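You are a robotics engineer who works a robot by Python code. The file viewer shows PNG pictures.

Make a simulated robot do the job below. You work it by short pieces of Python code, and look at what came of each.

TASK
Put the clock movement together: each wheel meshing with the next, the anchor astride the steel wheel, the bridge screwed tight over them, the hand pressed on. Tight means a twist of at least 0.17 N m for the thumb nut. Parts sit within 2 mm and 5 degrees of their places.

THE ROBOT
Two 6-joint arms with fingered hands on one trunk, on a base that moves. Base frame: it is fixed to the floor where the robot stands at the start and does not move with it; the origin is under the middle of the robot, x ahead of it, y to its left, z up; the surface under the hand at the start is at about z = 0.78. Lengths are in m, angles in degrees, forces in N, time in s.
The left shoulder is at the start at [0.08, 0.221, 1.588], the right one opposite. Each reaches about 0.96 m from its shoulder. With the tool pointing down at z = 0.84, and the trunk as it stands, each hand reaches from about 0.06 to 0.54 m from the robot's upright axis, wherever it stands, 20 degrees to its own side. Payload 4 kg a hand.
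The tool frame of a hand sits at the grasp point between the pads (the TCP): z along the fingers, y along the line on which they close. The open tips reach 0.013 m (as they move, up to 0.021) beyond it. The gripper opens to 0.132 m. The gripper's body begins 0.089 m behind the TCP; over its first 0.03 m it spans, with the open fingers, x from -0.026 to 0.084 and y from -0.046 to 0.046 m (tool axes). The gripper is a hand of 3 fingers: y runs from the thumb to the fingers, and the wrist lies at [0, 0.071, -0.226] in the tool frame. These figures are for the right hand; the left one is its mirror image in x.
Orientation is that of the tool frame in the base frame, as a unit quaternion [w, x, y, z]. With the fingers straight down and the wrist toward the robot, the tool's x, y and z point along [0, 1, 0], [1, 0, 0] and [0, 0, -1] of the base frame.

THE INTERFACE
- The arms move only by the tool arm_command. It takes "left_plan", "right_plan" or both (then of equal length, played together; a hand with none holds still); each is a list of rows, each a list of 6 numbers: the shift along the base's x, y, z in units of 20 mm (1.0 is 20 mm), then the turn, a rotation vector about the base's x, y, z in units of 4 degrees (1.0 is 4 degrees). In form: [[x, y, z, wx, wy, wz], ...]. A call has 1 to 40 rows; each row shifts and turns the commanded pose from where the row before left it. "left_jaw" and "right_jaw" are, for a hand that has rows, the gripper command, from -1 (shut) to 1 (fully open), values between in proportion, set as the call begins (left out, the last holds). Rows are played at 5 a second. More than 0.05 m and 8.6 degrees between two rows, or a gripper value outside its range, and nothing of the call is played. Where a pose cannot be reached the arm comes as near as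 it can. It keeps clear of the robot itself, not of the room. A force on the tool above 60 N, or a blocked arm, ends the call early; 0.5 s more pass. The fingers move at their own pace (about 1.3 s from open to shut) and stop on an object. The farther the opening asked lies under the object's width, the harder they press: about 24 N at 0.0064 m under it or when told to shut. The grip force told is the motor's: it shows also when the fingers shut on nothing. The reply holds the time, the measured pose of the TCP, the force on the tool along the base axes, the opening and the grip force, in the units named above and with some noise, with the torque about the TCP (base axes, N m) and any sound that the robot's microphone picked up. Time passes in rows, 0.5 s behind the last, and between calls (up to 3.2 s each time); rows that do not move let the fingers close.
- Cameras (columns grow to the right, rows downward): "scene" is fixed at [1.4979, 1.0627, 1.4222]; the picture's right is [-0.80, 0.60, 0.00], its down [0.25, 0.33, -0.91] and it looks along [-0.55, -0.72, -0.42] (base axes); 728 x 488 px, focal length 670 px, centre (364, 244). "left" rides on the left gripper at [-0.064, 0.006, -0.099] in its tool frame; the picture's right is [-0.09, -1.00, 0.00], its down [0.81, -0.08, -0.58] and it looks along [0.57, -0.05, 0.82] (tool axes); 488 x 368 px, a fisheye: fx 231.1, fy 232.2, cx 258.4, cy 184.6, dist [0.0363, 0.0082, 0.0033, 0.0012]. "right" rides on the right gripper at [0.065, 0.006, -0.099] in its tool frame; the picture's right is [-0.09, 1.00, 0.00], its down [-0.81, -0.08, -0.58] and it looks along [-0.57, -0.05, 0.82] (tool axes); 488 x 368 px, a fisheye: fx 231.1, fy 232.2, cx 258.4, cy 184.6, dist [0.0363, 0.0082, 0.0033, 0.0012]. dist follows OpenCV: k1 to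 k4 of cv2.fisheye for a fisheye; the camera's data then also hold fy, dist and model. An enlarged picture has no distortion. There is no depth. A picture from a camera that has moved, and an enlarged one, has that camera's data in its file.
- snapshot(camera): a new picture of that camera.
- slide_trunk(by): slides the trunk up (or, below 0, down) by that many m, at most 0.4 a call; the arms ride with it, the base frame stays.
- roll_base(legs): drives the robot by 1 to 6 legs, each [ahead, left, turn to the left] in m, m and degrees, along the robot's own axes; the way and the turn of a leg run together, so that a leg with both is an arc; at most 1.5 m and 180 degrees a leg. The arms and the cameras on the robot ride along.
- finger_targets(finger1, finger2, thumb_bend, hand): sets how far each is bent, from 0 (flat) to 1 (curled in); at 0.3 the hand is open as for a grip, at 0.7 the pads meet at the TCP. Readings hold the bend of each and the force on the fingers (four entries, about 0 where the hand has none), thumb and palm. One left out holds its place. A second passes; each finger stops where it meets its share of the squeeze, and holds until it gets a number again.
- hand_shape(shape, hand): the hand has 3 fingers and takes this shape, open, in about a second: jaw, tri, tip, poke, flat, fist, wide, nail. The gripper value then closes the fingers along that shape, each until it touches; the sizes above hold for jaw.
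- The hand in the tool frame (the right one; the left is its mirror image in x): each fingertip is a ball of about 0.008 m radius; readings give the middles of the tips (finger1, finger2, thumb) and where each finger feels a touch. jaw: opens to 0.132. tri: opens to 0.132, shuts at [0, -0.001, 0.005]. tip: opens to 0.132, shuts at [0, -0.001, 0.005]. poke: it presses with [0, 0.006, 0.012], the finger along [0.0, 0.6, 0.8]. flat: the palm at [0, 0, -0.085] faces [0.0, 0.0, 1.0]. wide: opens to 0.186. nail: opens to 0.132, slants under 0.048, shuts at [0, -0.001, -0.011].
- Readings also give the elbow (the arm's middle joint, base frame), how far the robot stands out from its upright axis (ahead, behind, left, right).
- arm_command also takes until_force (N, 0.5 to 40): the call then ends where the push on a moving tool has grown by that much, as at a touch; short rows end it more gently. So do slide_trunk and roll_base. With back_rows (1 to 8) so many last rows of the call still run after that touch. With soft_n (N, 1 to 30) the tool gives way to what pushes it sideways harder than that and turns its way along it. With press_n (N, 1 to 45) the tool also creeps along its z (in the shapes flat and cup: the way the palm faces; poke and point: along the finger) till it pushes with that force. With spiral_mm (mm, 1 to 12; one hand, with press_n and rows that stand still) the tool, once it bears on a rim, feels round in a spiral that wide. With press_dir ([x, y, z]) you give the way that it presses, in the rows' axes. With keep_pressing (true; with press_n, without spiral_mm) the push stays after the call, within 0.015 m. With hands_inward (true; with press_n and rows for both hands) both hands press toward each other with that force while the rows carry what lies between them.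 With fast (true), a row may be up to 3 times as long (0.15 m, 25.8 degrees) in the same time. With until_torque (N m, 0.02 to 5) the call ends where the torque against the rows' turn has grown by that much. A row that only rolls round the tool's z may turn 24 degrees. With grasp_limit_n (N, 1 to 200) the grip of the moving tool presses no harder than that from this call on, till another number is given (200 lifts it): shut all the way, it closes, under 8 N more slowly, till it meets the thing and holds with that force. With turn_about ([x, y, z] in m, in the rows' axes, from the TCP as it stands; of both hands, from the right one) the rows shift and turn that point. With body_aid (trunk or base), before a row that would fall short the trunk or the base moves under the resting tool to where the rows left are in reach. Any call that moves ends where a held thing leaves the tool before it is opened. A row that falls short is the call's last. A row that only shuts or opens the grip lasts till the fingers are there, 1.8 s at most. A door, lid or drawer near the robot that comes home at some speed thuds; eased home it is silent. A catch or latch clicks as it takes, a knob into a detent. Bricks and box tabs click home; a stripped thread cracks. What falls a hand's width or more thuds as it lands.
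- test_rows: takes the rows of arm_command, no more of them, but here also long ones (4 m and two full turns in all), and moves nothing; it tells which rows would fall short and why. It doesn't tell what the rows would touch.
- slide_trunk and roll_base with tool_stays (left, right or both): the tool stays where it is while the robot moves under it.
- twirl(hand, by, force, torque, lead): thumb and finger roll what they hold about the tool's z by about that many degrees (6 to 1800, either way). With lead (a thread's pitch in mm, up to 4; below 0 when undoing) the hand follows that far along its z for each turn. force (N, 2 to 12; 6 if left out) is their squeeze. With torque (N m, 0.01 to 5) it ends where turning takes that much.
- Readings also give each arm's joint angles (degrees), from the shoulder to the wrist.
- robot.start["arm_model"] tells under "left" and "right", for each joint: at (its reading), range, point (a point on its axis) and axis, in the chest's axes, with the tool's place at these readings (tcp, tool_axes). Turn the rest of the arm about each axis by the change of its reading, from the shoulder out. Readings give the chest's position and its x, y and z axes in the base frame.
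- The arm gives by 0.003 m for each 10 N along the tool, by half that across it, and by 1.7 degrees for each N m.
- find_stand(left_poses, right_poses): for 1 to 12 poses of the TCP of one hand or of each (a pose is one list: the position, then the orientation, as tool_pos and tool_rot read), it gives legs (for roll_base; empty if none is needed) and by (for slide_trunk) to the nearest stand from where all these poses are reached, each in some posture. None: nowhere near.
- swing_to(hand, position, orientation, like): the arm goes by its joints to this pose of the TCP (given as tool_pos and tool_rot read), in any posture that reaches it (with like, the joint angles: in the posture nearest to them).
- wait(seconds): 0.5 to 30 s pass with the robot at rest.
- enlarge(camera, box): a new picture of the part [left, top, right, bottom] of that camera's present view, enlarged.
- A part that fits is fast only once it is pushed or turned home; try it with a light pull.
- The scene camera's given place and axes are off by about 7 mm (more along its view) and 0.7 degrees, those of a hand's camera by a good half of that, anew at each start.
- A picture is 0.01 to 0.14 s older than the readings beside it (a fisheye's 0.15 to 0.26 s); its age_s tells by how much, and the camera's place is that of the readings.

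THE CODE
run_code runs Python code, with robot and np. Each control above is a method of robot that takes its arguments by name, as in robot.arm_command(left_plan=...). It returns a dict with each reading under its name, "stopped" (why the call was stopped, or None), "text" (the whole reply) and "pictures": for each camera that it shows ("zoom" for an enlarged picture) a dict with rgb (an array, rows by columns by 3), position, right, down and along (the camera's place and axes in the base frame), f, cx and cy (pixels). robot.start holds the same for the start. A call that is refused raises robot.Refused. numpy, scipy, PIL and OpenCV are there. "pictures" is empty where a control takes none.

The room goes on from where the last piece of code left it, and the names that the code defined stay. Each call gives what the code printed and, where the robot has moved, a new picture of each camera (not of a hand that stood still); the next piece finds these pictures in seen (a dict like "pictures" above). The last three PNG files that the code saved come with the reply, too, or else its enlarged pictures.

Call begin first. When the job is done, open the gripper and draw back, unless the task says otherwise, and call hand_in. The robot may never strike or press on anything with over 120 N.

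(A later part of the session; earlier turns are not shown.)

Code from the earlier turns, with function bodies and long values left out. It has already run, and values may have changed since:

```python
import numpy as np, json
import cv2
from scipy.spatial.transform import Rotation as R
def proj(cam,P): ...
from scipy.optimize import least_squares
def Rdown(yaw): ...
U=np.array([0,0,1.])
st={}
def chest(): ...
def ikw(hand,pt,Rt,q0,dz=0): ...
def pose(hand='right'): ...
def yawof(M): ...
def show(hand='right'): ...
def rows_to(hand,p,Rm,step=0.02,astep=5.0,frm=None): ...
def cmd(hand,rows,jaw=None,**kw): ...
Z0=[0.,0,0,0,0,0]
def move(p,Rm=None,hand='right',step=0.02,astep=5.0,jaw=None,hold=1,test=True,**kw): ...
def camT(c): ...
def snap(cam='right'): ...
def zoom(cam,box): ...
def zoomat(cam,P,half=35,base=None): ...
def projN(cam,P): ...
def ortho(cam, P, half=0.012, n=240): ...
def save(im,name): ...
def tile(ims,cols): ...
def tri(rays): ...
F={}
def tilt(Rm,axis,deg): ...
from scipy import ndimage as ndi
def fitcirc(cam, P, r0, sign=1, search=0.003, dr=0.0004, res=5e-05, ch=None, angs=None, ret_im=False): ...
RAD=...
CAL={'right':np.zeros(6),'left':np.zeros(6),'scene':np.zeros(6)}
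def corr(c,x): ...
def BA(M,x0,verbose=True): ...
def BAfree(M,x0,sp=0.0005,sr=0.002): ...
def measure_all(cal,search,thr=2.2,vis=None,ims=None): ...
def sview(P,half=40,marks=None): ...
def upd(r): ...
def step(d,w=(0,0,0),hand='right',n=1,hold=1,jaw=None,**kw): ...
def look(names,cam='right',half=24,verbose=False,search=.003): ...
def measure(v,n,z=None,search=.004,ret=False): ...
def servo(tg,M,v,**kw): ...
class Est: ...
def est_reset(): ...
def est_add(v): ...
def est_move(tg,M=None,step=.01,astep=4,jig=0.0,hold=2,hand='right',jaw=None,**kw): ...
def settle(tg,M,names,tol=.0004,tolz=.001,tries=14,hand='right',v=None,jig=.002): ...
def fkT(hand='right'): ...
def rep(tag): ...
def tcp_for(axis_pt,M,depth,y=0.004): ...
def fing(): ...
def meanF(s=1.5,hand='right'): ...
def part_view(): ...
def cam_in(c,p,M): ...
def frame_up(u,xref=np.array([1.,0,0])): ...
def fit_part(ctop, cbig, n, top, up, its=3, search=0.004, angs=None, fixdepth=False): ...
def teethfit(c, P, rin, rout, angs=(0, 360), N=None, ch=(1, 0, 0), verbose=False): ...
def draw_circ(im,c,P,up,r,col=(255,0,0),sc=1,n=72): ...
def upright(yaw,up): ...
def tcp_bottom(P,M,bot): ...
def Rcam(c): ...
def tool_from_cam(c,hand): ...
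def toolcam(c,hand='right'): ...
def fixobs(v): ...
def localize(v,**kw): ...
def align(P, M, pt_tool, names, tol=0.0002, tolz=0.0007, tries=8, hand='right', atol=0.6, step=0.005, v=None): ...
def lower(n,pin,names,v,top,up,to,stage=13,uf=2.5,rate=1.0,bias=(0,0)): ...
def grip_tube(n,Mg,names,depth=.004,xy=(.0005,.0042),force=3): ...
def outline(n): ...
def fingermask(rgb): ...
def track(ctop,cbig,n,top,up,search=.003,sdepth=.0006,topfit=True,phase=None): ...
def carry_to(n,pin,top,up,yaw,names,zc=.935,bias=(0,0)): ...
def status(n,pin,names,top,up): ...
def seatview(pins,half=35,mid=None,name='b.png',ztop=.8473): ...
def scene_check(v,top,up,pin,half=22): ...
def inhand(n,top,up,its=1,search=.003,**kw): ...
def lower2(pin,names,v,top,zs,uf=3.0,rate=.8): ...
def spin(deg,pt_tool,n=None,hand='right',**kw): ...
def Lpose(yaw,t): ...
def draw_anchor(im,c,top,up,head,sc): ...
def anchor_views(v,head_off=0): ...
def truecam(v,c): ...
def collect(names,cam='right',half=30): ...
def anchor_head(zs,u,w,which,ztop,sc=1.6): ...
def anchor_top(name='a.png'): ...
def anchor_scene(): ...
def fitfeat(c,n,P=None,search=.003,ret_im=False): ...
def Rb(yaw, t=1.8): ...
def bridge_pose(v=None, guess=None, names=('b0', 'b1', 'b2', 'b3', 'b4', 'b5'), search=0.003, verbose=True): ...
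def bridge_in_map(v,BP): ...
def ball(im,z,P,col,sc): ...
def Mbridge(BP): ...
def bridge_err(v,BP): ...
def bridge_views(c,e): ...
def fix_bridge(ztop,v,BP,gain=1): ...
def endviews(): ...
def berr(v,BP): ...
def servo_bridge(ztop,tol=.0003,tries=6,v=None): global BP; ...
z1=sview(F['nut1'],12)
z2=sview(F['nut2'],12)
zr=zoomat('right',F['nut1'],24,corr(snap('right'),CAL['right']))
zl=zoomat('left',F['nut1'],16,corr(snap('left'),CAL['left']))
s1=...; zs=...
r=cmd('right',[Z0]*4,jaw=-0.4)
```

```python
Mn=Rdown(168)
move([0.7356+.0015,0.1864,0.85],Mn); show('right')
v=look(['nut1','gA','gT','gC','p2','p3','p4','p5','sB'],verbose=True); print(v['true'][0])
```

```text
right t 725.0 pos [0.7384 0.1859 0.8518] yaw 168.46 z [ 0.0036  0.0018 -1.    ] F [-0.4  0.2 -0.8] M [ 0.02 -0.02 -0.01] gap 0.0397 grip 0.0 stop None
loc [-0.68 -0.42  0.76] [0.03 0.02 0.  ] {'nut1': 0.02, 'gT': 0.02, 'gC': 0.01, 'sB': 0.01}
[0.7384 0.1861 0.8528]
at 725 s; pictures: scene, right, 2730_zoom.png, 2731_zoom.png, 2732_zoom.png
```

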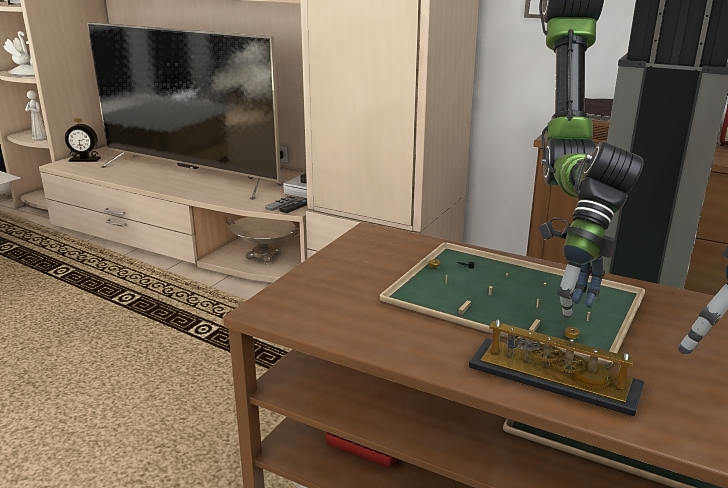

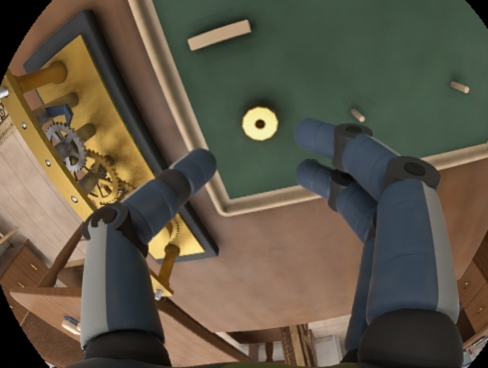

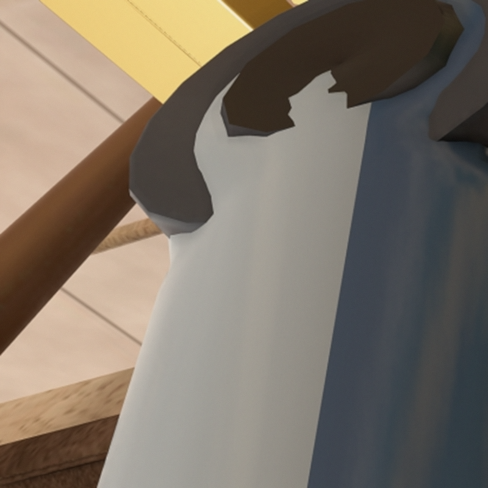

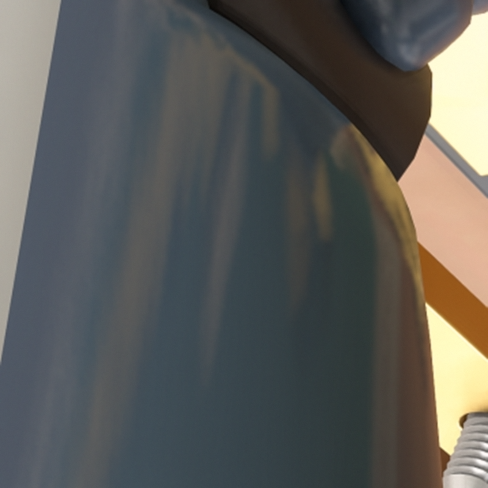

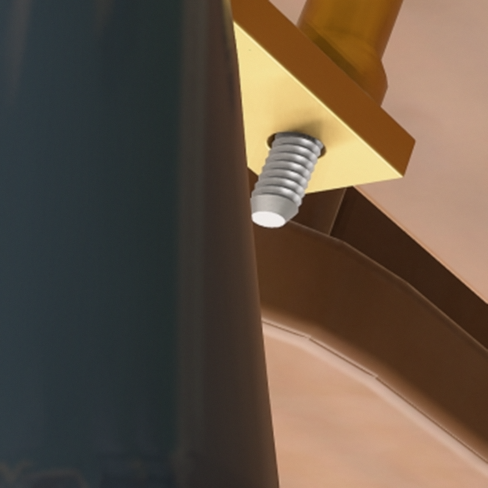

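```python
lmn=['nut1','gT','gC','sB']
gp=np.array([.0004,.0015,-.0018])
v=align(F['nut1']+[0,0,.015],Mn,gp,lmn,tol=.001,tolz=.002,tries=3,v=v)
v=align(F['nut1']+[0,0,.003],Mn,gp,lmn,tol=.0006,tolz=.001,tries=4,v=v,step=.003)
v=align(F['nut1'],Mn,gp,lmn,tol=.0005,tolz=.0006,tries=6,v=v,step=.002); show('right')
zs=sview(F['nut1'],16); zl=zoomat('left',F['nut1'],16,corr(snap('left'),CAL['left']))
save(tile([zs['rgb'][:,120:608],zl['rgb'][::-1,::-1]],2),'a.png')
```

```text
align 0 err [ 1.21 -0.38 37.87] ang [ 0.06 -0.13  0.47] n 8
 align 1 err [-1.3   0.67  1.29] ang [0.06 0.03 0.55] n 3
 align 2 err [-0.22  0.07  0.48] ang [0.05 0.02 0.56] n 3
 align 0 err [-0.22  0.07 12.48] ang [0.05 0.02 0.56] n 3
 align 1 err [-0.51  0.37 -0.21] ang [ 0.13 -0.    0.6 ] n 3
 align 2 err [-0.57 -0.06 -0.21] ang [ 0.08  0.13 -0.35] n 3
 align 0 err [-0.57 -0.06  2.79] ang [ 0.08  0.13 -0.35] n 3
 align 1 err [-0.12 -1.46  0.53] ang [-0.01  0.12 -0.33] n 3
 align 2 err [0.52 0.3  0.11] ang [-0.05  0.05 -0.42] n 3
 align 3 err [0.47 0.45 0.28] ang [-0.05  0.04 -0.43] n 3
 align 4 err [-0.3  -0.18  0.38] ang [ 0.02  0.12 -0.3 ] n 3
right t 733.1 pos [0.7372 0.1861 0.8004] yaw 167.57 z [ 0.0009 -0.0018 -1.    ] F [-0.1  0.2  1.2] M [ 0.    0.01 -0.01] gap 0.0397 grip 0.0 stop None
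at 733 s; pictures: scene, right, a.png
```

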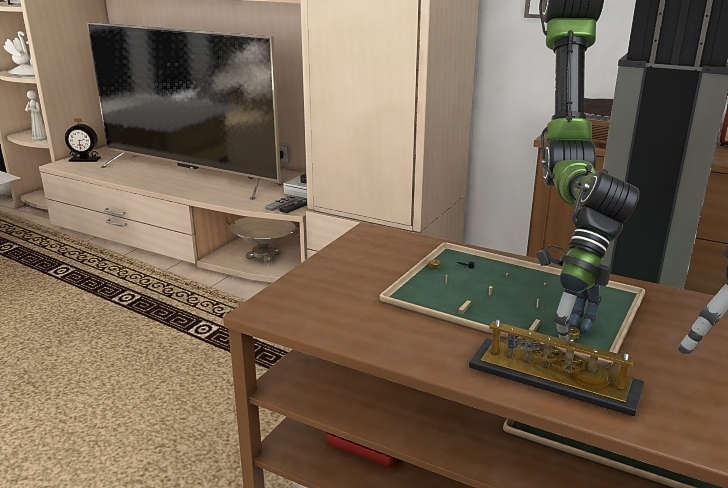

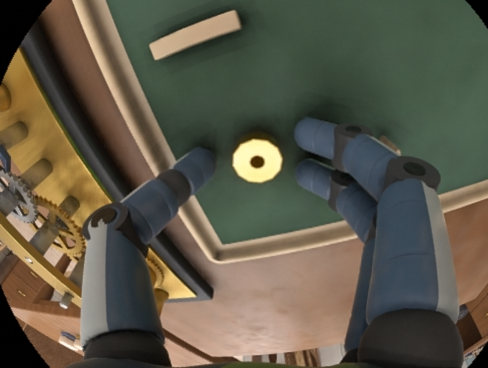

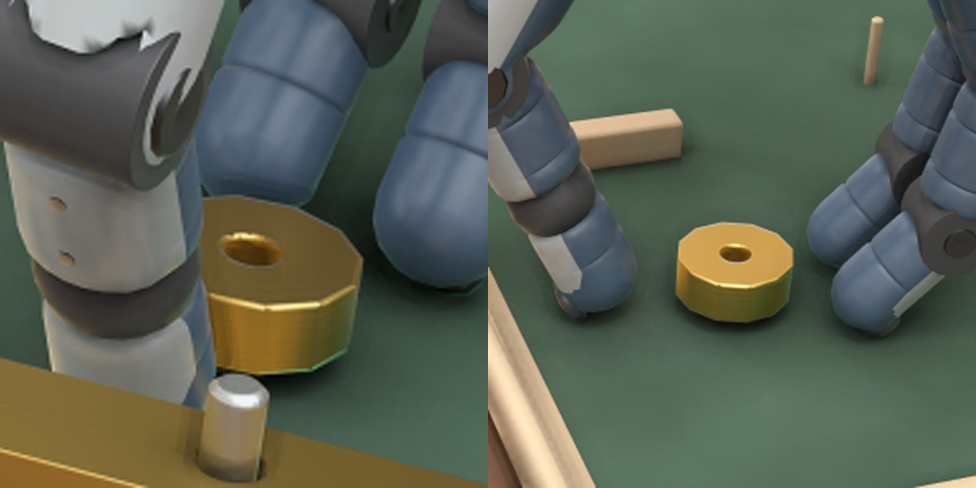

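```python
cmd('right',[Z0]*3,jaw=-0.56); fing()
cmd('right',[Z0]*10,jaw=-1,grasp_limit_n=6); fing(); show('right')
step([0,0,30],n=5,hold=2); show('right'); fing()
def nutviews():
    p=pose('right')[0]
    zs=sview(p,16); zl=zoomat('left',p,16,corr(snap('left'),CAL['left']))
    zr=zoomat('right',np.array([0,0.001,0]),40,toolcam(snap()))
    save(tile([zr['rgb'],zs['rgb'][:,120:608],zl['rgb'][::-1,::-1]],3),'a.png'); return zr
zr=nutviews()
```

```text
gap 0.0282 grip 0.1 tips [[12.5, 23.0, 6.3], [-12.0, 21.9, 5.3], [0.3, -23.1, 4.3]] F [0.1, 0.1, 0.0, 0.1, 0.0, 0.0] touch [None, [-10.3, 27.2, 15.2], None]
gap 0.0182 grip 6.2 tips [[12.9, 16.4, 5.1], [-12.1, 16.2, 5.7], [-0.1, -17.9, 3.0]] F [2.3, 3.4, 0.0, 0.0, 5.5, 0.0] touch [[8.1, 10.9, 5.0], [-8.5, 11.2, 4.9], [-0.7, -10.9, 4.2]]
right t 736.9 pos [0.7372 0.1861 0.8004] yaw 167.57 z [ 0.0009 -0.0018 -1.    ] F [ 0.3  0.1 -0.1] M [ 0.02  0.01 -0.01] gap 0.0182 grip 6.2 stop None
right t 738.4 pos [0.7376 0.1872 0.8283] yaw 167.57 z [ 0.0009 -0.0018 -1.    ] F [ 0.4 -0.7 -0.7] M [0.01 0.02 0.04] gap 0.018 grip 6.6 stop None
gap 0.018 grip 6.6 tips [[11.8, 14.4, 4.7], [-12.8, 15.8, 4.9], [-0.9, -18.4, 4.0]] F [2.4, 2.7, 0.0, 0.1, 5.0, 0.0] touch [[9.2, 9.4, 5.3], [-7.9, 11.0, 4.5], [-1.4, -11.5, 3.3]]
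at 738 s; pictures: scene, right, a.png
```

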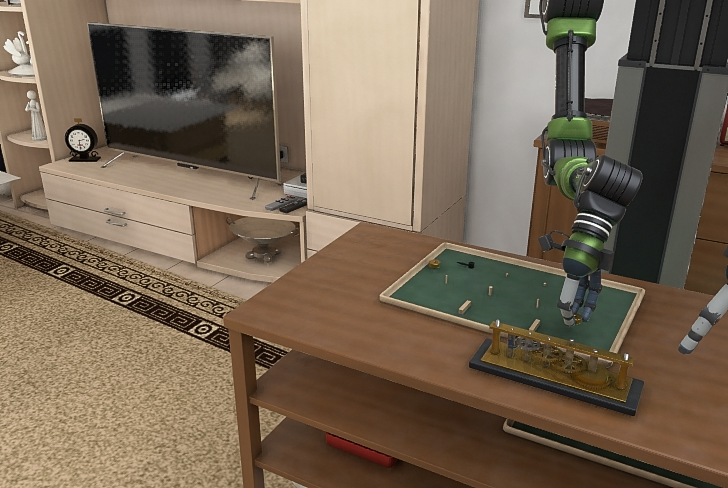

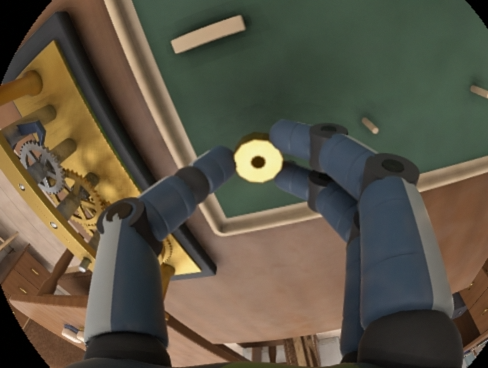

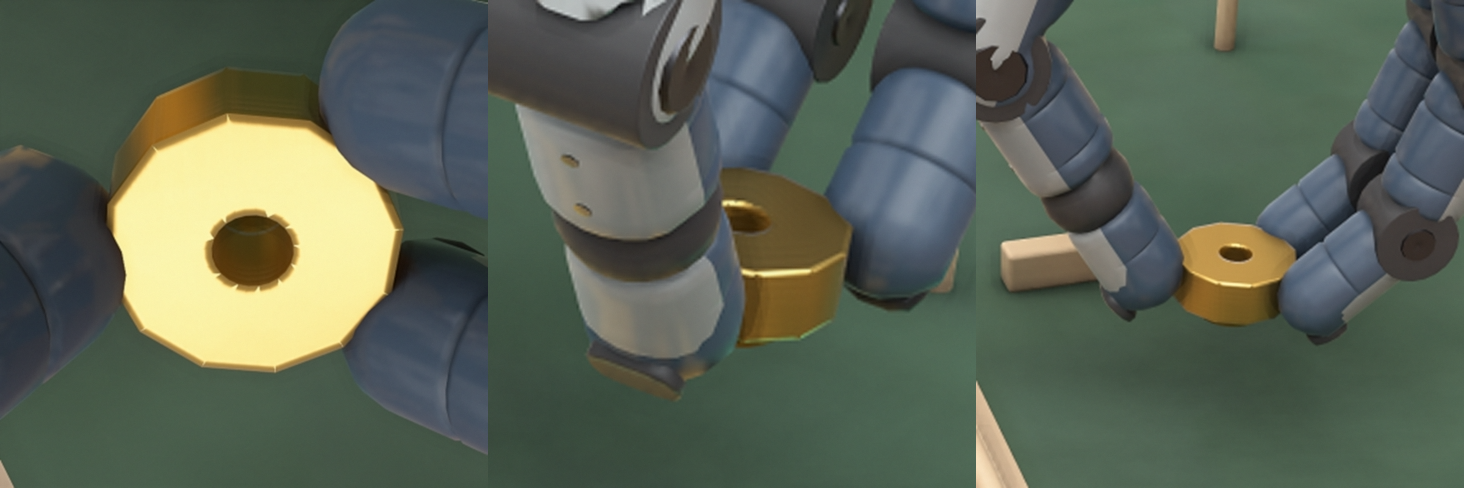

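```python
F0n=F['nut1'].copy(); RAD.pop('nut1',None)
def nut_pose(zr=None,g=None,draw=True,rad=None):
    zr=zr or zoomat('right',np.array([0,0.001,0]),40,toolcam(snap()))
    c=toolcam(zr); im=zr['rgb'].astype(np.float32); gsc=ndi.gaussian_filter(im[...,0]+im[...,1]-0.5*im[...,2],1.0)
    x0=np.array([.0004,.0015,-.0018,0,0,0,.012]) if g is None else np.array(g)
    def pts(x,rr=0,t=(.2,.35,.5,.65,.8)):
        Rm=R.from_rotvec([x[3],x[4],0]).as_matrix(); out=[];nr=[]
        for k in range(12):
            a0=x[5]+k*np.pi/6;a1=a0+np.pi/6; A=np.array([np.cos(a0),np.sin(a0),0])*x[6];B=np.array([np.cos(a1),np.sin(a1),0])*x[6]
            n=(A+B)/np.linalg.norm(A+B)
            for s in t: out.append(x[:3]+Rm@(A+(B-A)*s)); nr.append(Rm@n)
        return np.array(out),np.array(nr)
    def pr(P): return np.array([proj(c,p) for p in P])
    def edges(x,w):
        P,N=pts(x); a=pr(P); b=pr(P+N*1e-4); d=b-a; d/=np.linalg.norm(d,axis=1)[:,None]
        s=np.arange(-w,w+.01,.25); X=a[:,0,None]+d[:,0,None]*s; Y=a[:,1,None]+d[:,1,None]*s
        G=ndi.map_coordinates(gsc,[Y,X],order=1,mode='nearest'); dG=-np.gradient(G,axis=1)*4; j=dG.argmax(1)
        return a+d*s[j][:,None],d,dG.max(1)
    best=None
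    for ph in np.radians(np.arange(0,30,5)):
        x=x0.copy(); x[5]=ph
        for w in (14,8,4):
            E,d,wt=edges(x,w)
            def f(y): return np.r_[((pr(pts(y)[0])-E)*d).sum(1),(y[2]-x0[2])/.001,y[3:5]/.1,(y[6]-(rad or .012))/(1e-5 if rad else 5e-4)]
            so=least_squares(f,x,x_scale=[1e-3]*3+[.05]*3+[1e-3],loss='cauchy',f_scale=.7,max_nfev=20); x=so.x
        if best is None or so.cost<best[0]: best=(so.cost,x,np.median(abs(so.fun[:60])),E)
    _,x,med,E=best; ax=R.from_rotvec([x[3],x[4],0]).as_matrix()[:,2]
    print('nut top',(x[:3]*1e3).round(2),'tilt',np.degrees(x[3:5]).round(2),'ph %.1f r %.2f med %.2f'%(np.degrees(x[5])%30,x[6]*1e3,med))
    if draw:
        o=cv2.resize(zr['rgb'],None,fx=2,fy=2,interpolation=cv2.INTER_CUBIC)
        for p in pr(pts(x,t=(0,.25,.5,.75))[0]): cv2.circle(o,(int(round(p[0]*2+.5)),int(round(p[1]*2+.5))),2,(255,0,0),-1)
        draw_circ(o,c,x[:3],ax,.0034,sc=2,n=16); save(o,'b.png')
    return x,ax
xn,axn=nut_pose(zr)
```

```text
nut top [ 0.46  1.7  -1.75] tilt [0.97 1.63] ph 26.5 r 11.89 med 0.15
at 738 s; pictures: b.png
```

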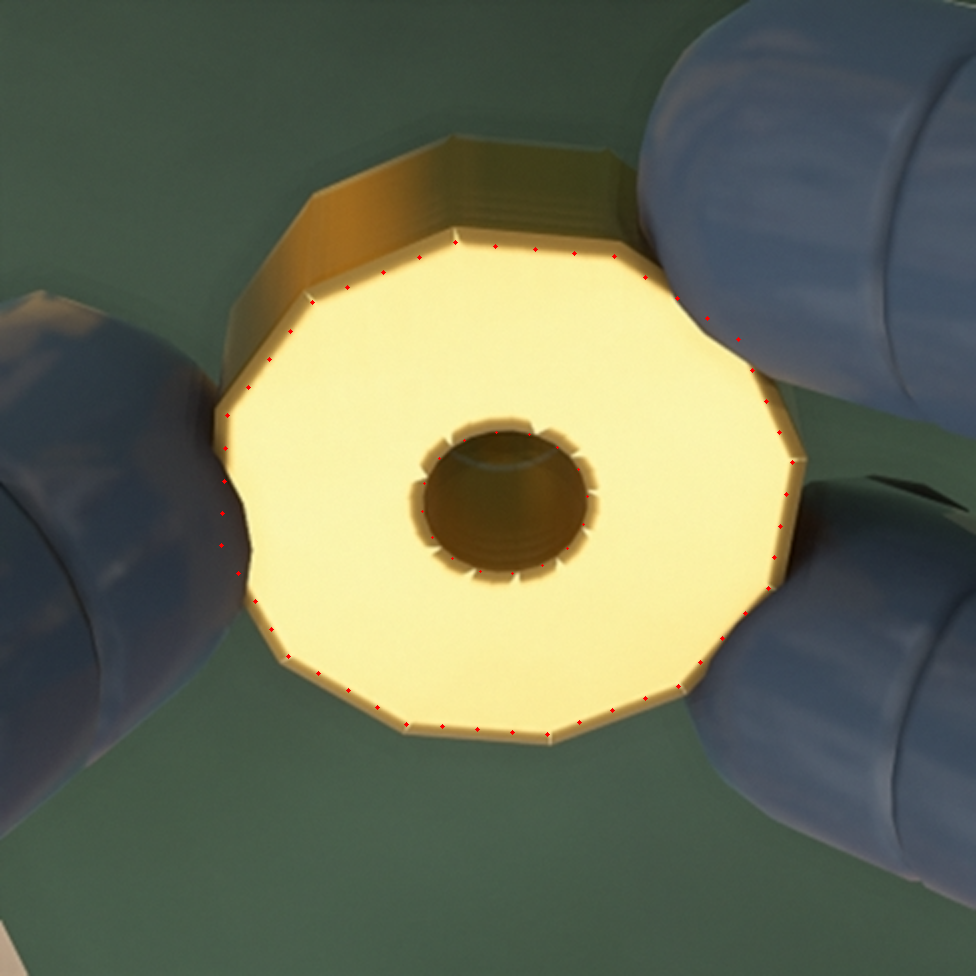

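```python
nb=xn[:3]+axn*.013; print(nb)
Ma=Rdown(176)
move([0.7376,0.187,0.90],None); move(F['sA']+[0,0,.014]-Ma@nb,Ma); show('right')
lmA=['gA','gT','gX','gS','p1','p2','p3','p4','p5','sB']
v=look(lmA,verbose=True); pt,Mt=v['true']; print(((pt+Mt@nb-F['sA'])*1e3).round(2))
def studviews(n,half=14):
    zs=sview(F[n]+[0,0,.003],half); zl=zoomat('left',F[n]+[0,0,.003],12 if n=='sA' else 22,corr(snap('left'),CAL['left']))
    zr=zoomat('right',np.array([0,0.001,0.003]),44,toolcam(snap()))
    save(tile([zr['rgb'],zs['rgb'][:,120:608],zl['rgb'][::-1,::-1]],3),'a.png'); return zr,zs,zl
zr,zs,zl=studviews('sA')
```

```text
[0.0008 0.0015 0.0112]
right t 742.2 pos [0.8658 0.0884 0.887 ] yaw 176.07 z [-0.0075  0.0048 -1.    ] F [-0.5  0.1 -0.1] M [ 0.01  0.03 -0.01] gap 0.0178 grip 5.8 stop None
loc [-2.69  0.88 -0.11] [ 0.02  0.04 -0.25] {'p2': 0.04, 'p3': 0.08, 'sB': 0.03}
[-5.43  0.38 14.05]
at 742 s; pictures: scene, right, a.png
```

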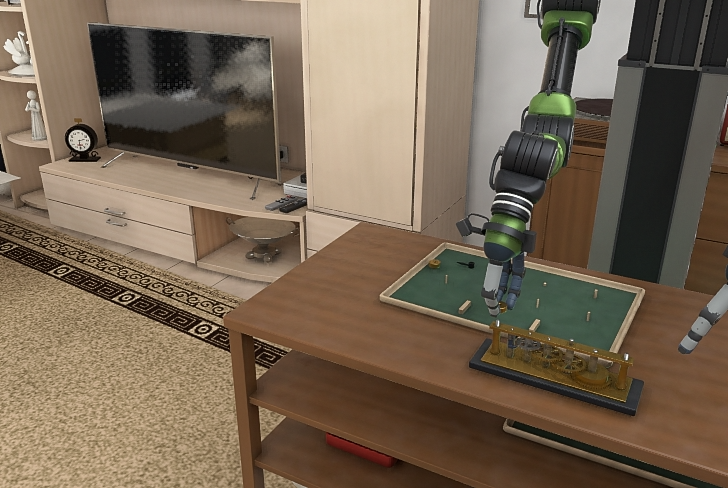

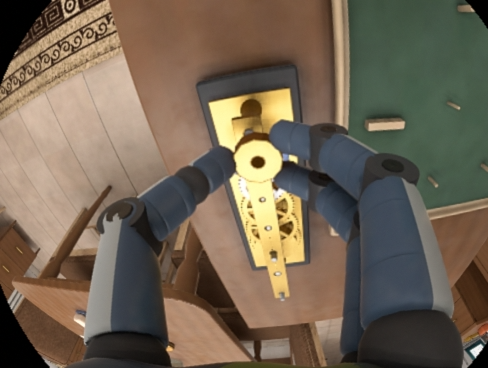

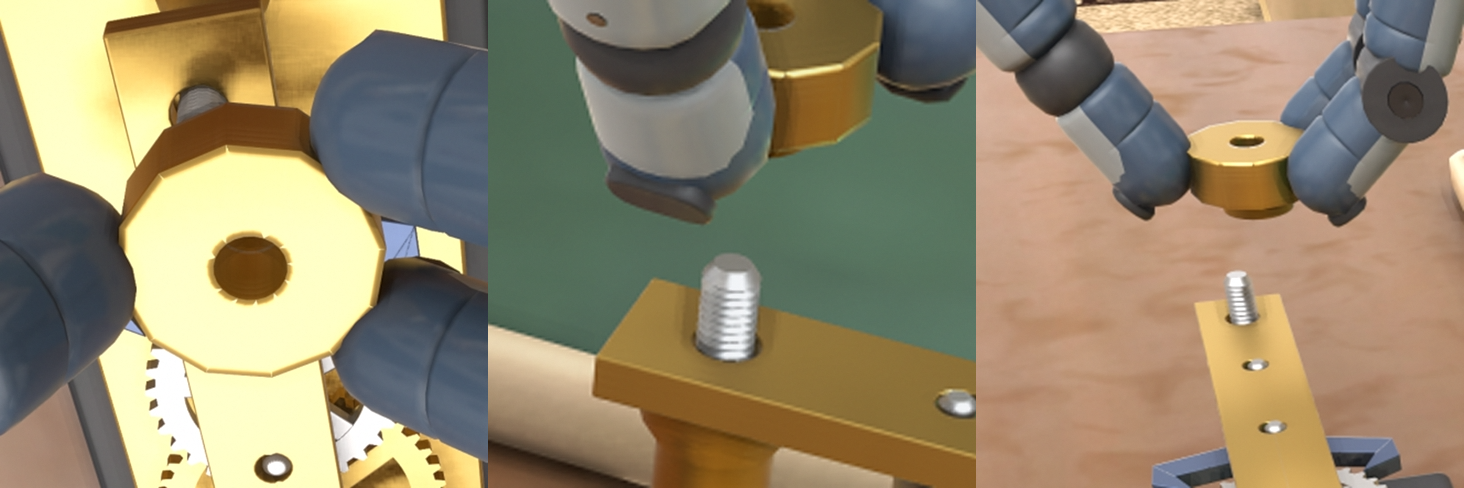

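```python
v=align(F['sA']+[0,0,.004],Ma,nb,lmA,tol=.0004,tolz=.001,tries=6,v=v,step=.004); show('right')
v=look(lmA,verbose=True)
zr,zs,zl=studviews('sA')
```

```text
align 0 err [-5.43  0.38 10.05] ang [ 0.3   0.27 -0.01] n 9
 align 1 err [ 2.24 -2.44 -0.24] ang [0.28 0.32 0.01] n 8
 align 2 err [ 1.09 -0.64 -0.35] ang [0.3  0.24 0.02] n 9
 align 3 err [-0.17  0.36 -0.52] ang [0.3  0.3  0.06] n 9
right t 745.0 pos [0.8685 0.092  0.8767] yaw 176.16 z [-0.0065  0.0031 -1.    ] F [-0.7  0.4 -1. ] M [-0.03 -0.03  0.03] gap 0.0177 grip 5.7 stop None
loc [-0.64  0.07  0.72] [ 0.06 -0.09 -0.07] {'gA': 0.06, 'gT': 0.06, 'gX': 0.04, 'p2': 0.07, 'p3': 0.1, 'p4': 0.02, 'sB': 0.05}
at 745 s; pictures: scene, right, a.png
```

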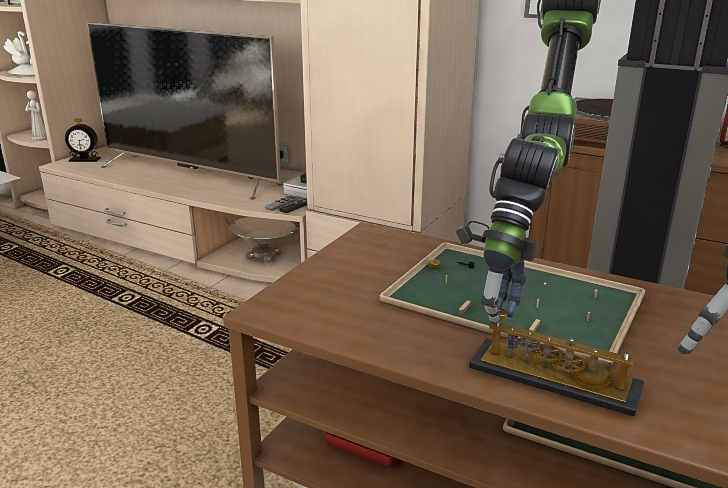

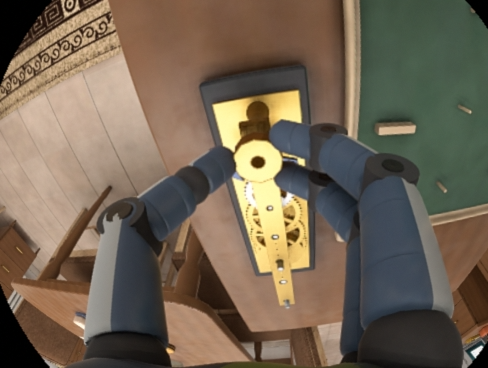

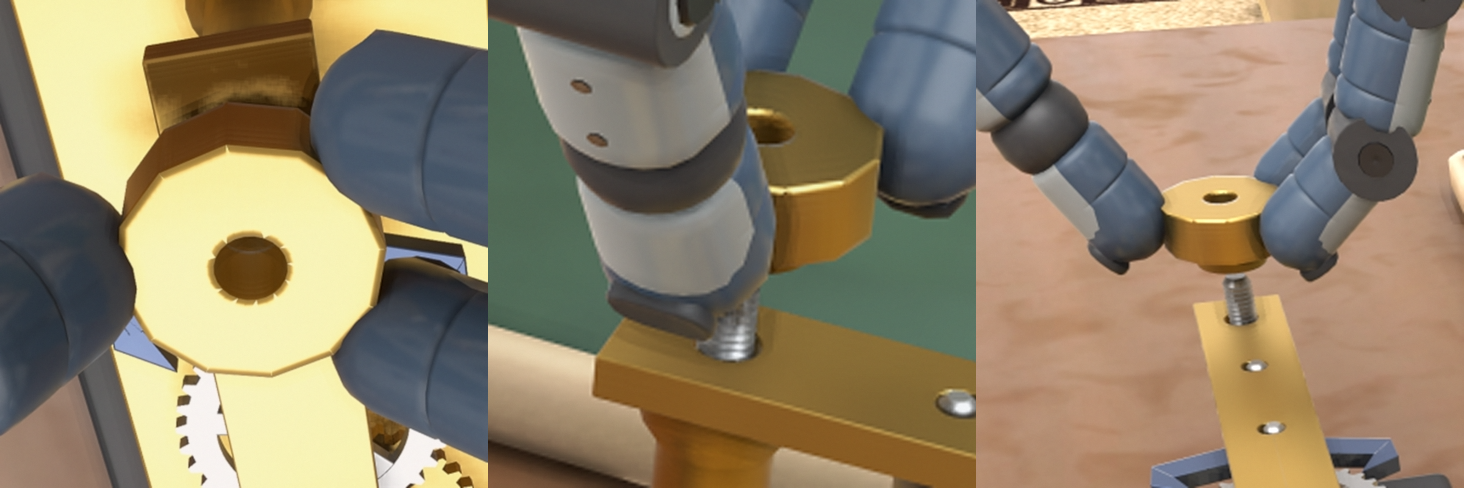

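```python
def axis_overlay(n,v,top=None,half=12,lh=9):
    zs=sview(F[n]+[0,0,.005],half); cl=corr(snap('left'),CAL['left']); zl=corr(zoomat('left',F[n]+[0,0,.005],lh,cl),CAL['left'])
    out=[]
    for c in (zs,zl):
        im=cv2.resize(c['rgb'],None,fx=1.5,fy=1.5,interpolation=cv2.INTER_CUBIC)
        for dz in (-.0085,0,.004,.017):
            p=np.array(proj(c,F[n]+[0,0,dz]))*1.5; cv2.circle(im,(int(p[0]),int(p[1])),3,(255,0,0),-1)
        if top is not None:
            pt,Mt=v['true']; draw_circ(im,c,pt+Mt@top,U,.0034,sc=1.5,n=16,col=(0,255,255)); draw_circ(im,c,pt+Mt@top,U,.0122,sc=1.5,n=40,col=(0,255,255))
        out.append(im)
    save(tile([out[0][:,180:912],out[1][::-1,::-1]],2),'a.png'); return zs,zl
zs,zl=axis_overlay('sA',v,xn[:3]); pt,Mt=v['true']; print(((pt+Mt@xn[:3]-F['sA'])*1e3).round(2),((pt+Mt@nb-F['sA'])*1e3).round(2))
```

```text
[-0.3   0.67 16.49] [-0.17  0.36  3.49]
at 745 s; pictures: a.png
```

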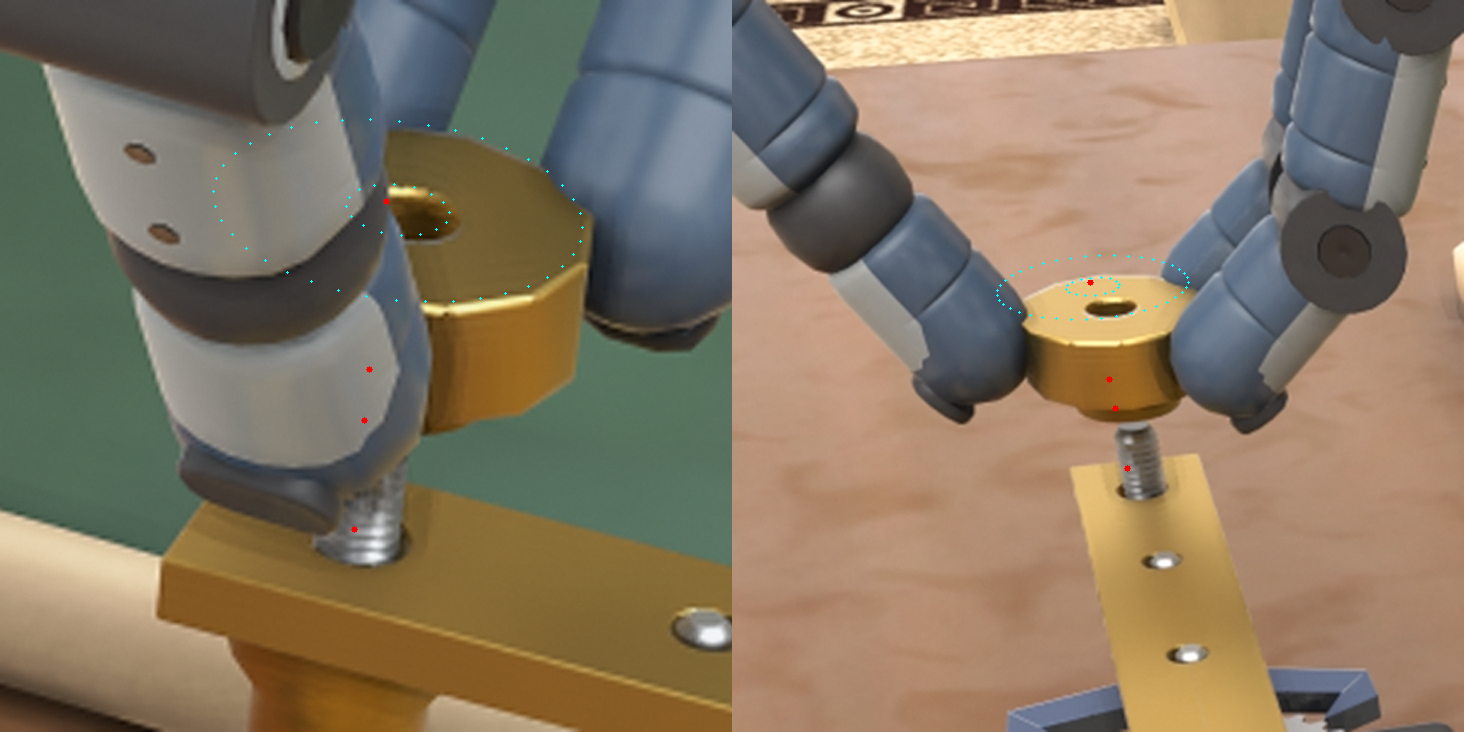

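```python
def nuterr(n,lm,fit=True):
    global xn,axn,nb
    if fit: xn,axn=nut_pose(g=xn,draw=False,rad=.01189); nb=xn[:3]+axn*.013
    v=look(lm); pt,Mt=v['true']; t=pt+Mt@xn[:3]; ax=Mt@axn
    print('  top',((t-F[n])*1e3).round(2),'bottom',((pt+Mt@nb-F[n])*1e3).round(2),'axis tilt',np.degrees(ax[:2]).round(1),'yaw %.1f'%yawof(Mt),'n',len(v['z']))
    return v
r=step([0.2,-0.4,-5],n=8,hold=2,until_force=2); show('right')
v=nuterr('sA',lmA)
zr,zs,zl=studviews('sA')
```

```text
right t 747.1 pos [0.8678 0.0913 0.8725] yaw 176.16 z [-0.0065  0.0031 -1.    ] F [-0.9  0.1  1.5] M [-0.04  0.03 -0.06] gap 0.018 grip 6.4 stop None
nut top [ 0.56  1.76 -2.35] tilt [1.17 2.49] ph 26.4 r 11.89 med 0.17
  top [-0.56  1.52 13.25] bottom [-0.41  1.    0.26] axis tilt [ 0.7 -2.3] yaw 176.1 n 8
at 747 s; pictures: scene, right, a.png
```

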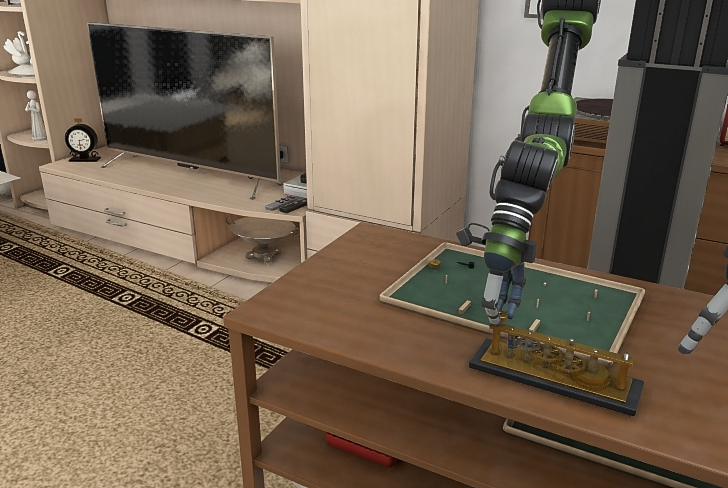

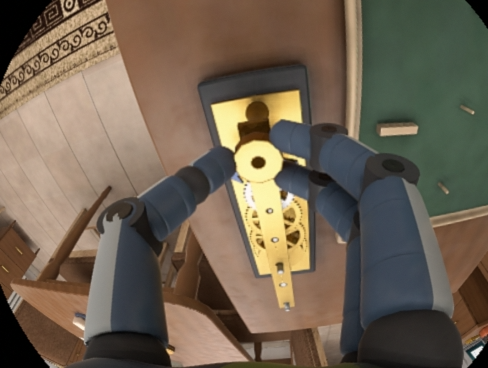

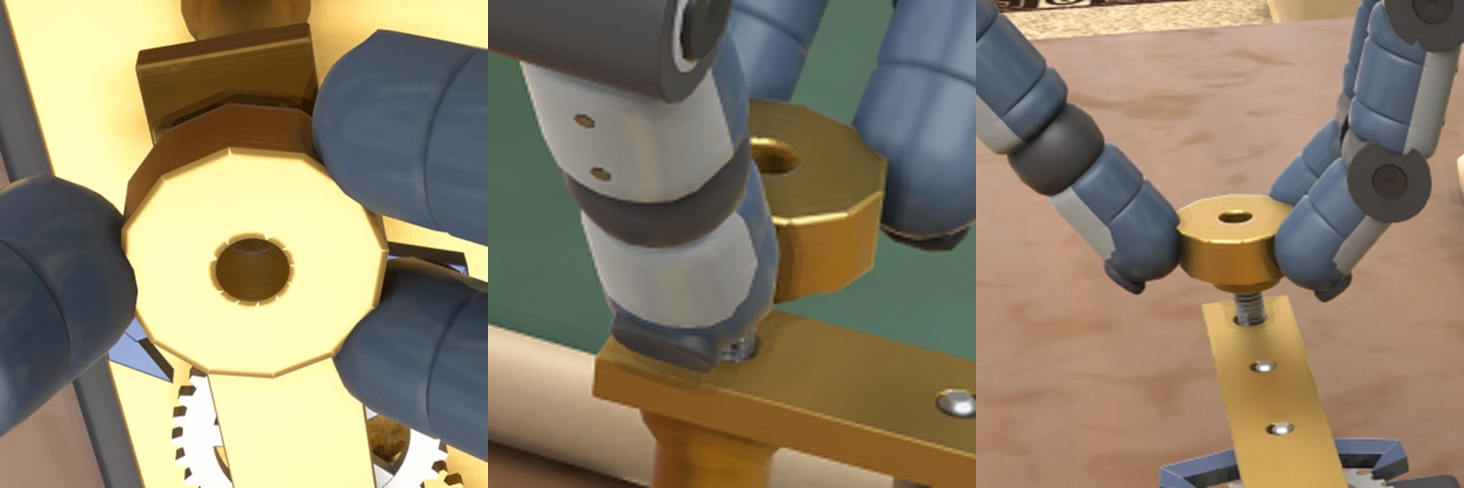

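```python
step([0.3,-1.1,2],n=2,hold=2); v=nuterr('sA',lmA)
def upright_nut(yaw):
    # tool orientation with the nut's axis straight down
    M0=Rdown(yaw); a=M0@axn; w=np.cross(a,-U); return R.from_rotvec(w/np.linalg.norm(w)*np.arcsin(np.linalg.norm(w))).as_matrix()@M0
Mu=upright_nut(176)
v=align(F['sA']+[0,0,.002],Mu,nb,lmA,tol=.00035,tolz=.001,tries=8,v=v,step=.003,atol=1.0); show('right')
v=nuterr('sA',lmA)
```

```text
nut top [ 0.45  1.79 -1.83] tilt [1.22 1.62] ph 26.4 r 11.89 med 0.22
  top [ 0.45  0.57 12.96] bottom [ 0.62  0.25 -0.04] axis tilt [ 0.7 -1.4] yaw 176.0 n 8
 align 0 err [ 0.62  0.25 -2.04] ang [-1.44 -0.74  0.05] n 8
 align 1 err [-0.04  0.12  1.6 ] ang [-0.34 -0.39  0.06] n 9
 align 2 err [-0.07 -0.32 -0.01] ang [-0.02 -0.46  0.04] n 8
right t 749.5 pos [0.8692 0.0897 0.8754] yaw 176.17 z [-0.011   0.0261 -0.9996] F [-0.2  0.6 -1. ] M [ 0.02  0.04 -0.05] gap 0.018 grip 6.0 stop None
nut top [ 0.57  1.79 -2.04] tilt [1.12 1.66] ph 26.3 r 11.89 med 0.22
  top [-0.21 -0.44 15.25] bottom [-0.13 -0.46  2.25] axis tilt [ 0.4 -0.1] yaw 176.1 n 8
at 750 s; pictures: scene, 2917_zoom.png, 2918_zoom.png, 2919_zoom.png
```

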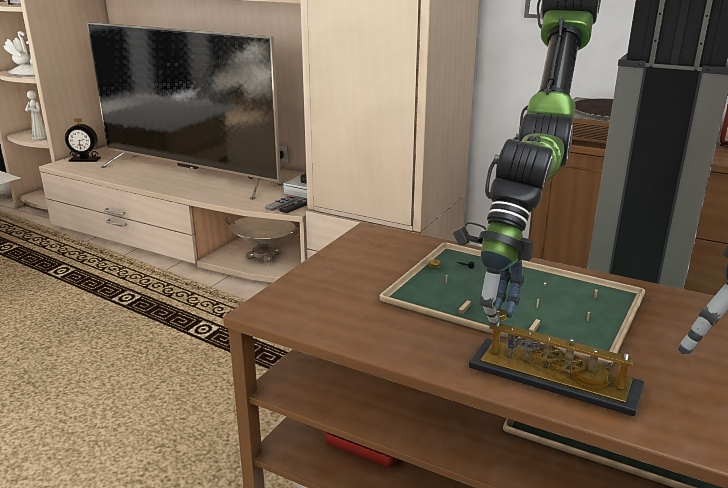

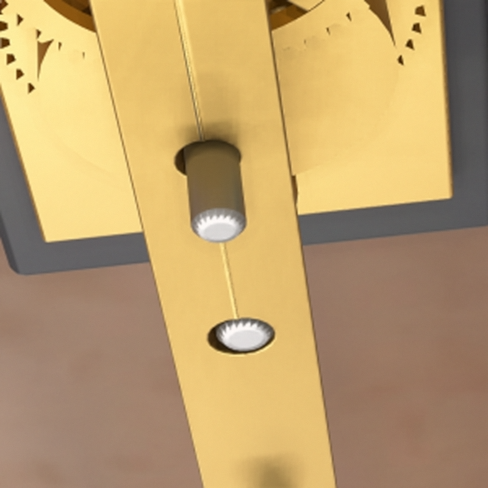

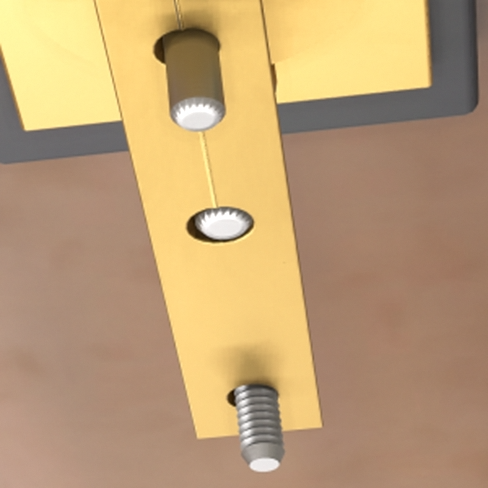

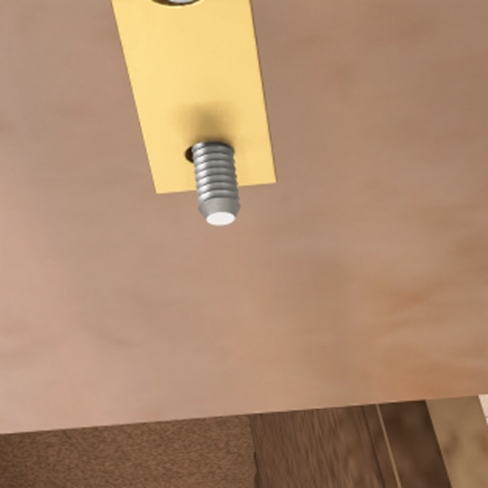

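```python
r=step([0.1,0.3,-6],n=10,hold=2,until_force=2.5); show('right'); print(meanF(1,'right'))
v=nuterr('sA',lmA)
zr,zs,zl=studviews('sA')
```

```text
right t 752.1 pos [0.8682 0.0888 0.8701] yaw 176.17 z [-0.011   0.0261 -0.9996] F [-0.1  0.2 -0.5] M [ 0.02 -0.04 -0.03] gap 0.018 grip 5.5 stop None
[ 0.4083 -0.4576 -0.27  ]
nut top [ 0.62  1.86 -1.98] tilt [1.36 1.83] ph 26.2 r 11.89 med 0.21
  top [-0.42 -0.2   9.35] bottom [-0.27 -0.26 -3.65] axis tilt [ 0.6 -0.3] yaw 176.1 n 8
at 753 s; pictures: scene, right, a.png
```

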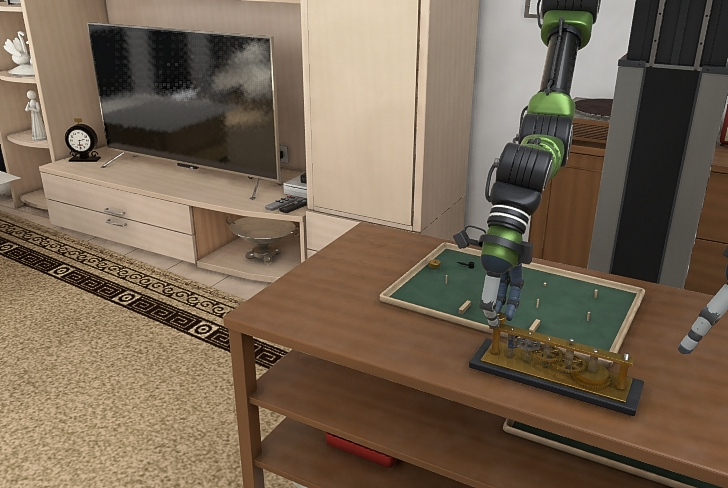

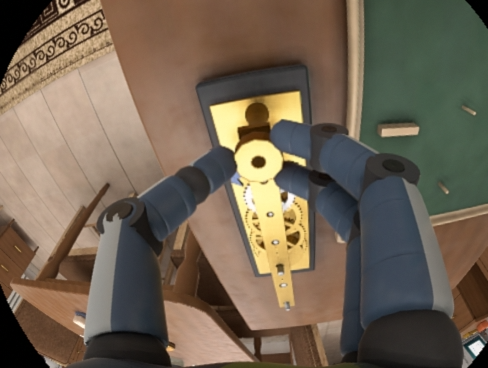

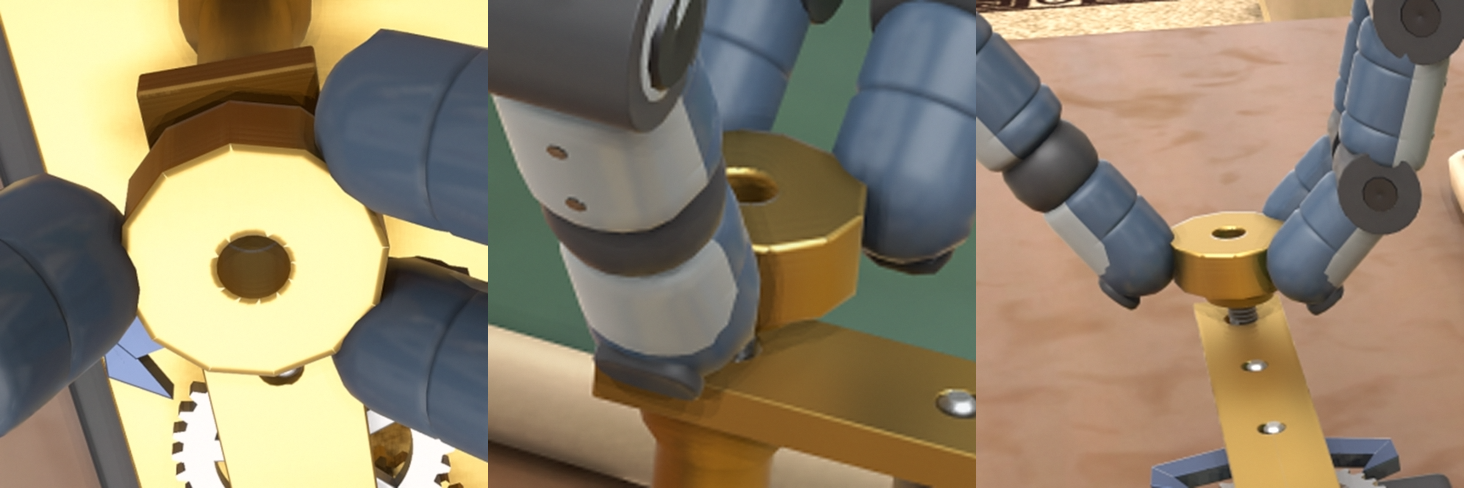

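```python
r=step([0.2,0.1,-3],n=6,hold=2,until_force=2.5); show('right'); print(meanF(1,'right'))
v=nuterr('sA',lmA)
zr,zs,zl=studviews('sA')
```

```text
STOPPED stopped in row 7 (right hand): the force on the tool changed by as much as was asked; the commanded pose now lies on the row's line, as far along as the tool got
right t 755.0 pos [0.8688 0.0903 0.8692] yaw 176.17 z [-0.012   0.0278 -0.9995] F [-1.8 -0.8  0.7] M [-0.03  0.03 -0.01] gap 0.018 grip 6.0 stop stopped in row 7 (right hand): the force on the tool changed by as much as was asked; the commanded pose now lies on the row's line, as far along as the tool got
[-0.8149 -0.6424  0.87  ]
nut top [ 0.66  2.04 -2.11] tilt [0.9  2.15] ph 26.4 r 11.89 med 0.27
  top [-0.12 -0.43  8.13] bottom [-0.1  -0.56 -4.87] axis tilt [ 0.1 -0.5] yaw 176.1 n 8
at 756 s; pictures: scene, a.png
```

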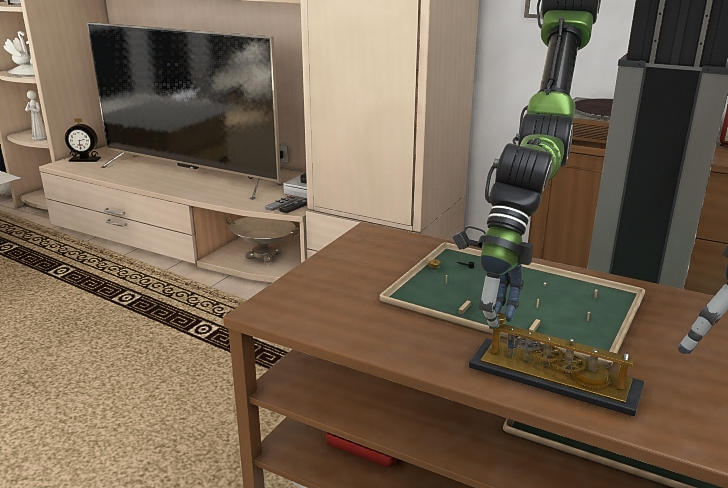

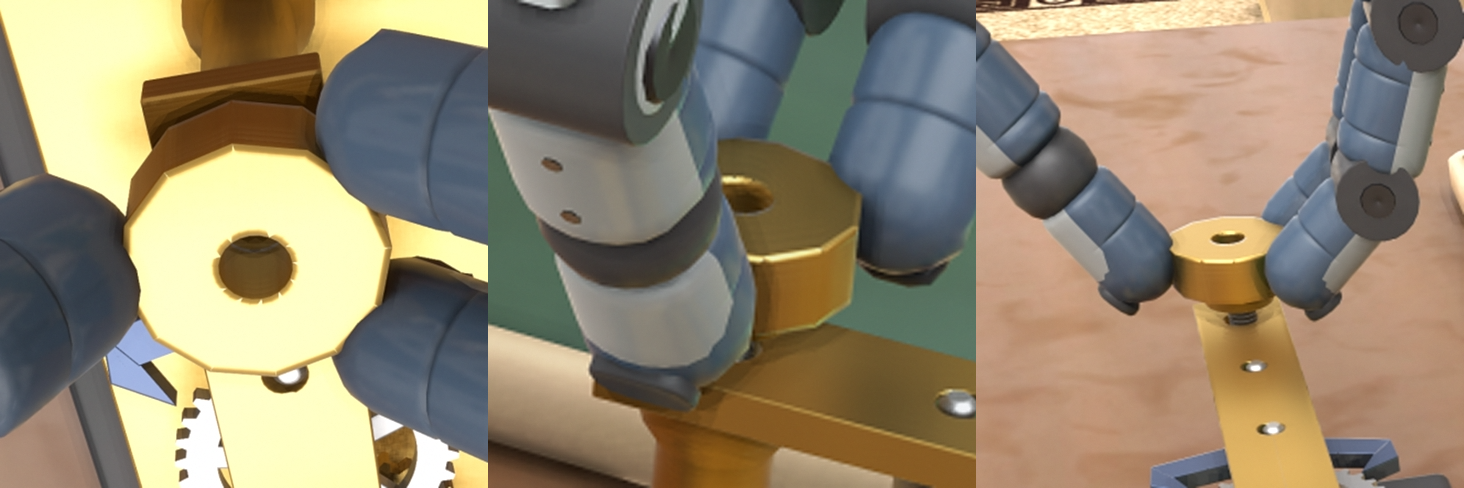

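```python
print(st['right_joint angles'])
for d in (90,120,150,180):
    t=robot.test_rows(right_plan=[[0,0,0,0,0,-7.5/4]]*int(d/7.5)); print(d,t['text'][:300])
```

```text
[-8.7, 41.6, 0.0, 61.5, -7.7, -64.3, -165.6]
90 right hand would fall short: row 11, 12 (row 11: the arm is stretched; short by 0.001 m and 3.0 degrees; the last pose is in reach with the trunk moved by -0.05 m; with body_aid the robot looks for a place from which the rows are in reach)
right fingertips at the last pose, as now bent (base frame):
120 right hand would fall short: row 11, 12, 13, 14, 15, 16 (row 11: the arm is stretched; short by 0.001 m and 3.0 degrees; no clear posture reaches the last pose from here; it does with the base 0.212 m ahead and 0.212 to the left and the trunk moved by 0.15; it does with the tool turned by [17.0, -24
150 right hand would fall short: row 11, 12, 13, 14, 15, 16, 17, 18, 19, 20 (row 11: the arm is stretched; short by 0.001 m and 3.0 degrees; no clear posture reaches the last pose from here; it does with the base 0.424 m ahead and 0.424 to the left and the trunk moved by 0.15; it does with the tool turn
180 right hand would fall short: row 11, 12, 13, 14, 15, 16, 17, 18, 19, 20, 21, 22, 23, 24 (row 11: the arm is stretched; short by 0.001 m and 3.0 degrees; no clear posture reaches the last pose from here; with body_aid the robot looks for a place from which the rows are in reach)
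right fingertips at t
at 756 s; pictures: scene
```

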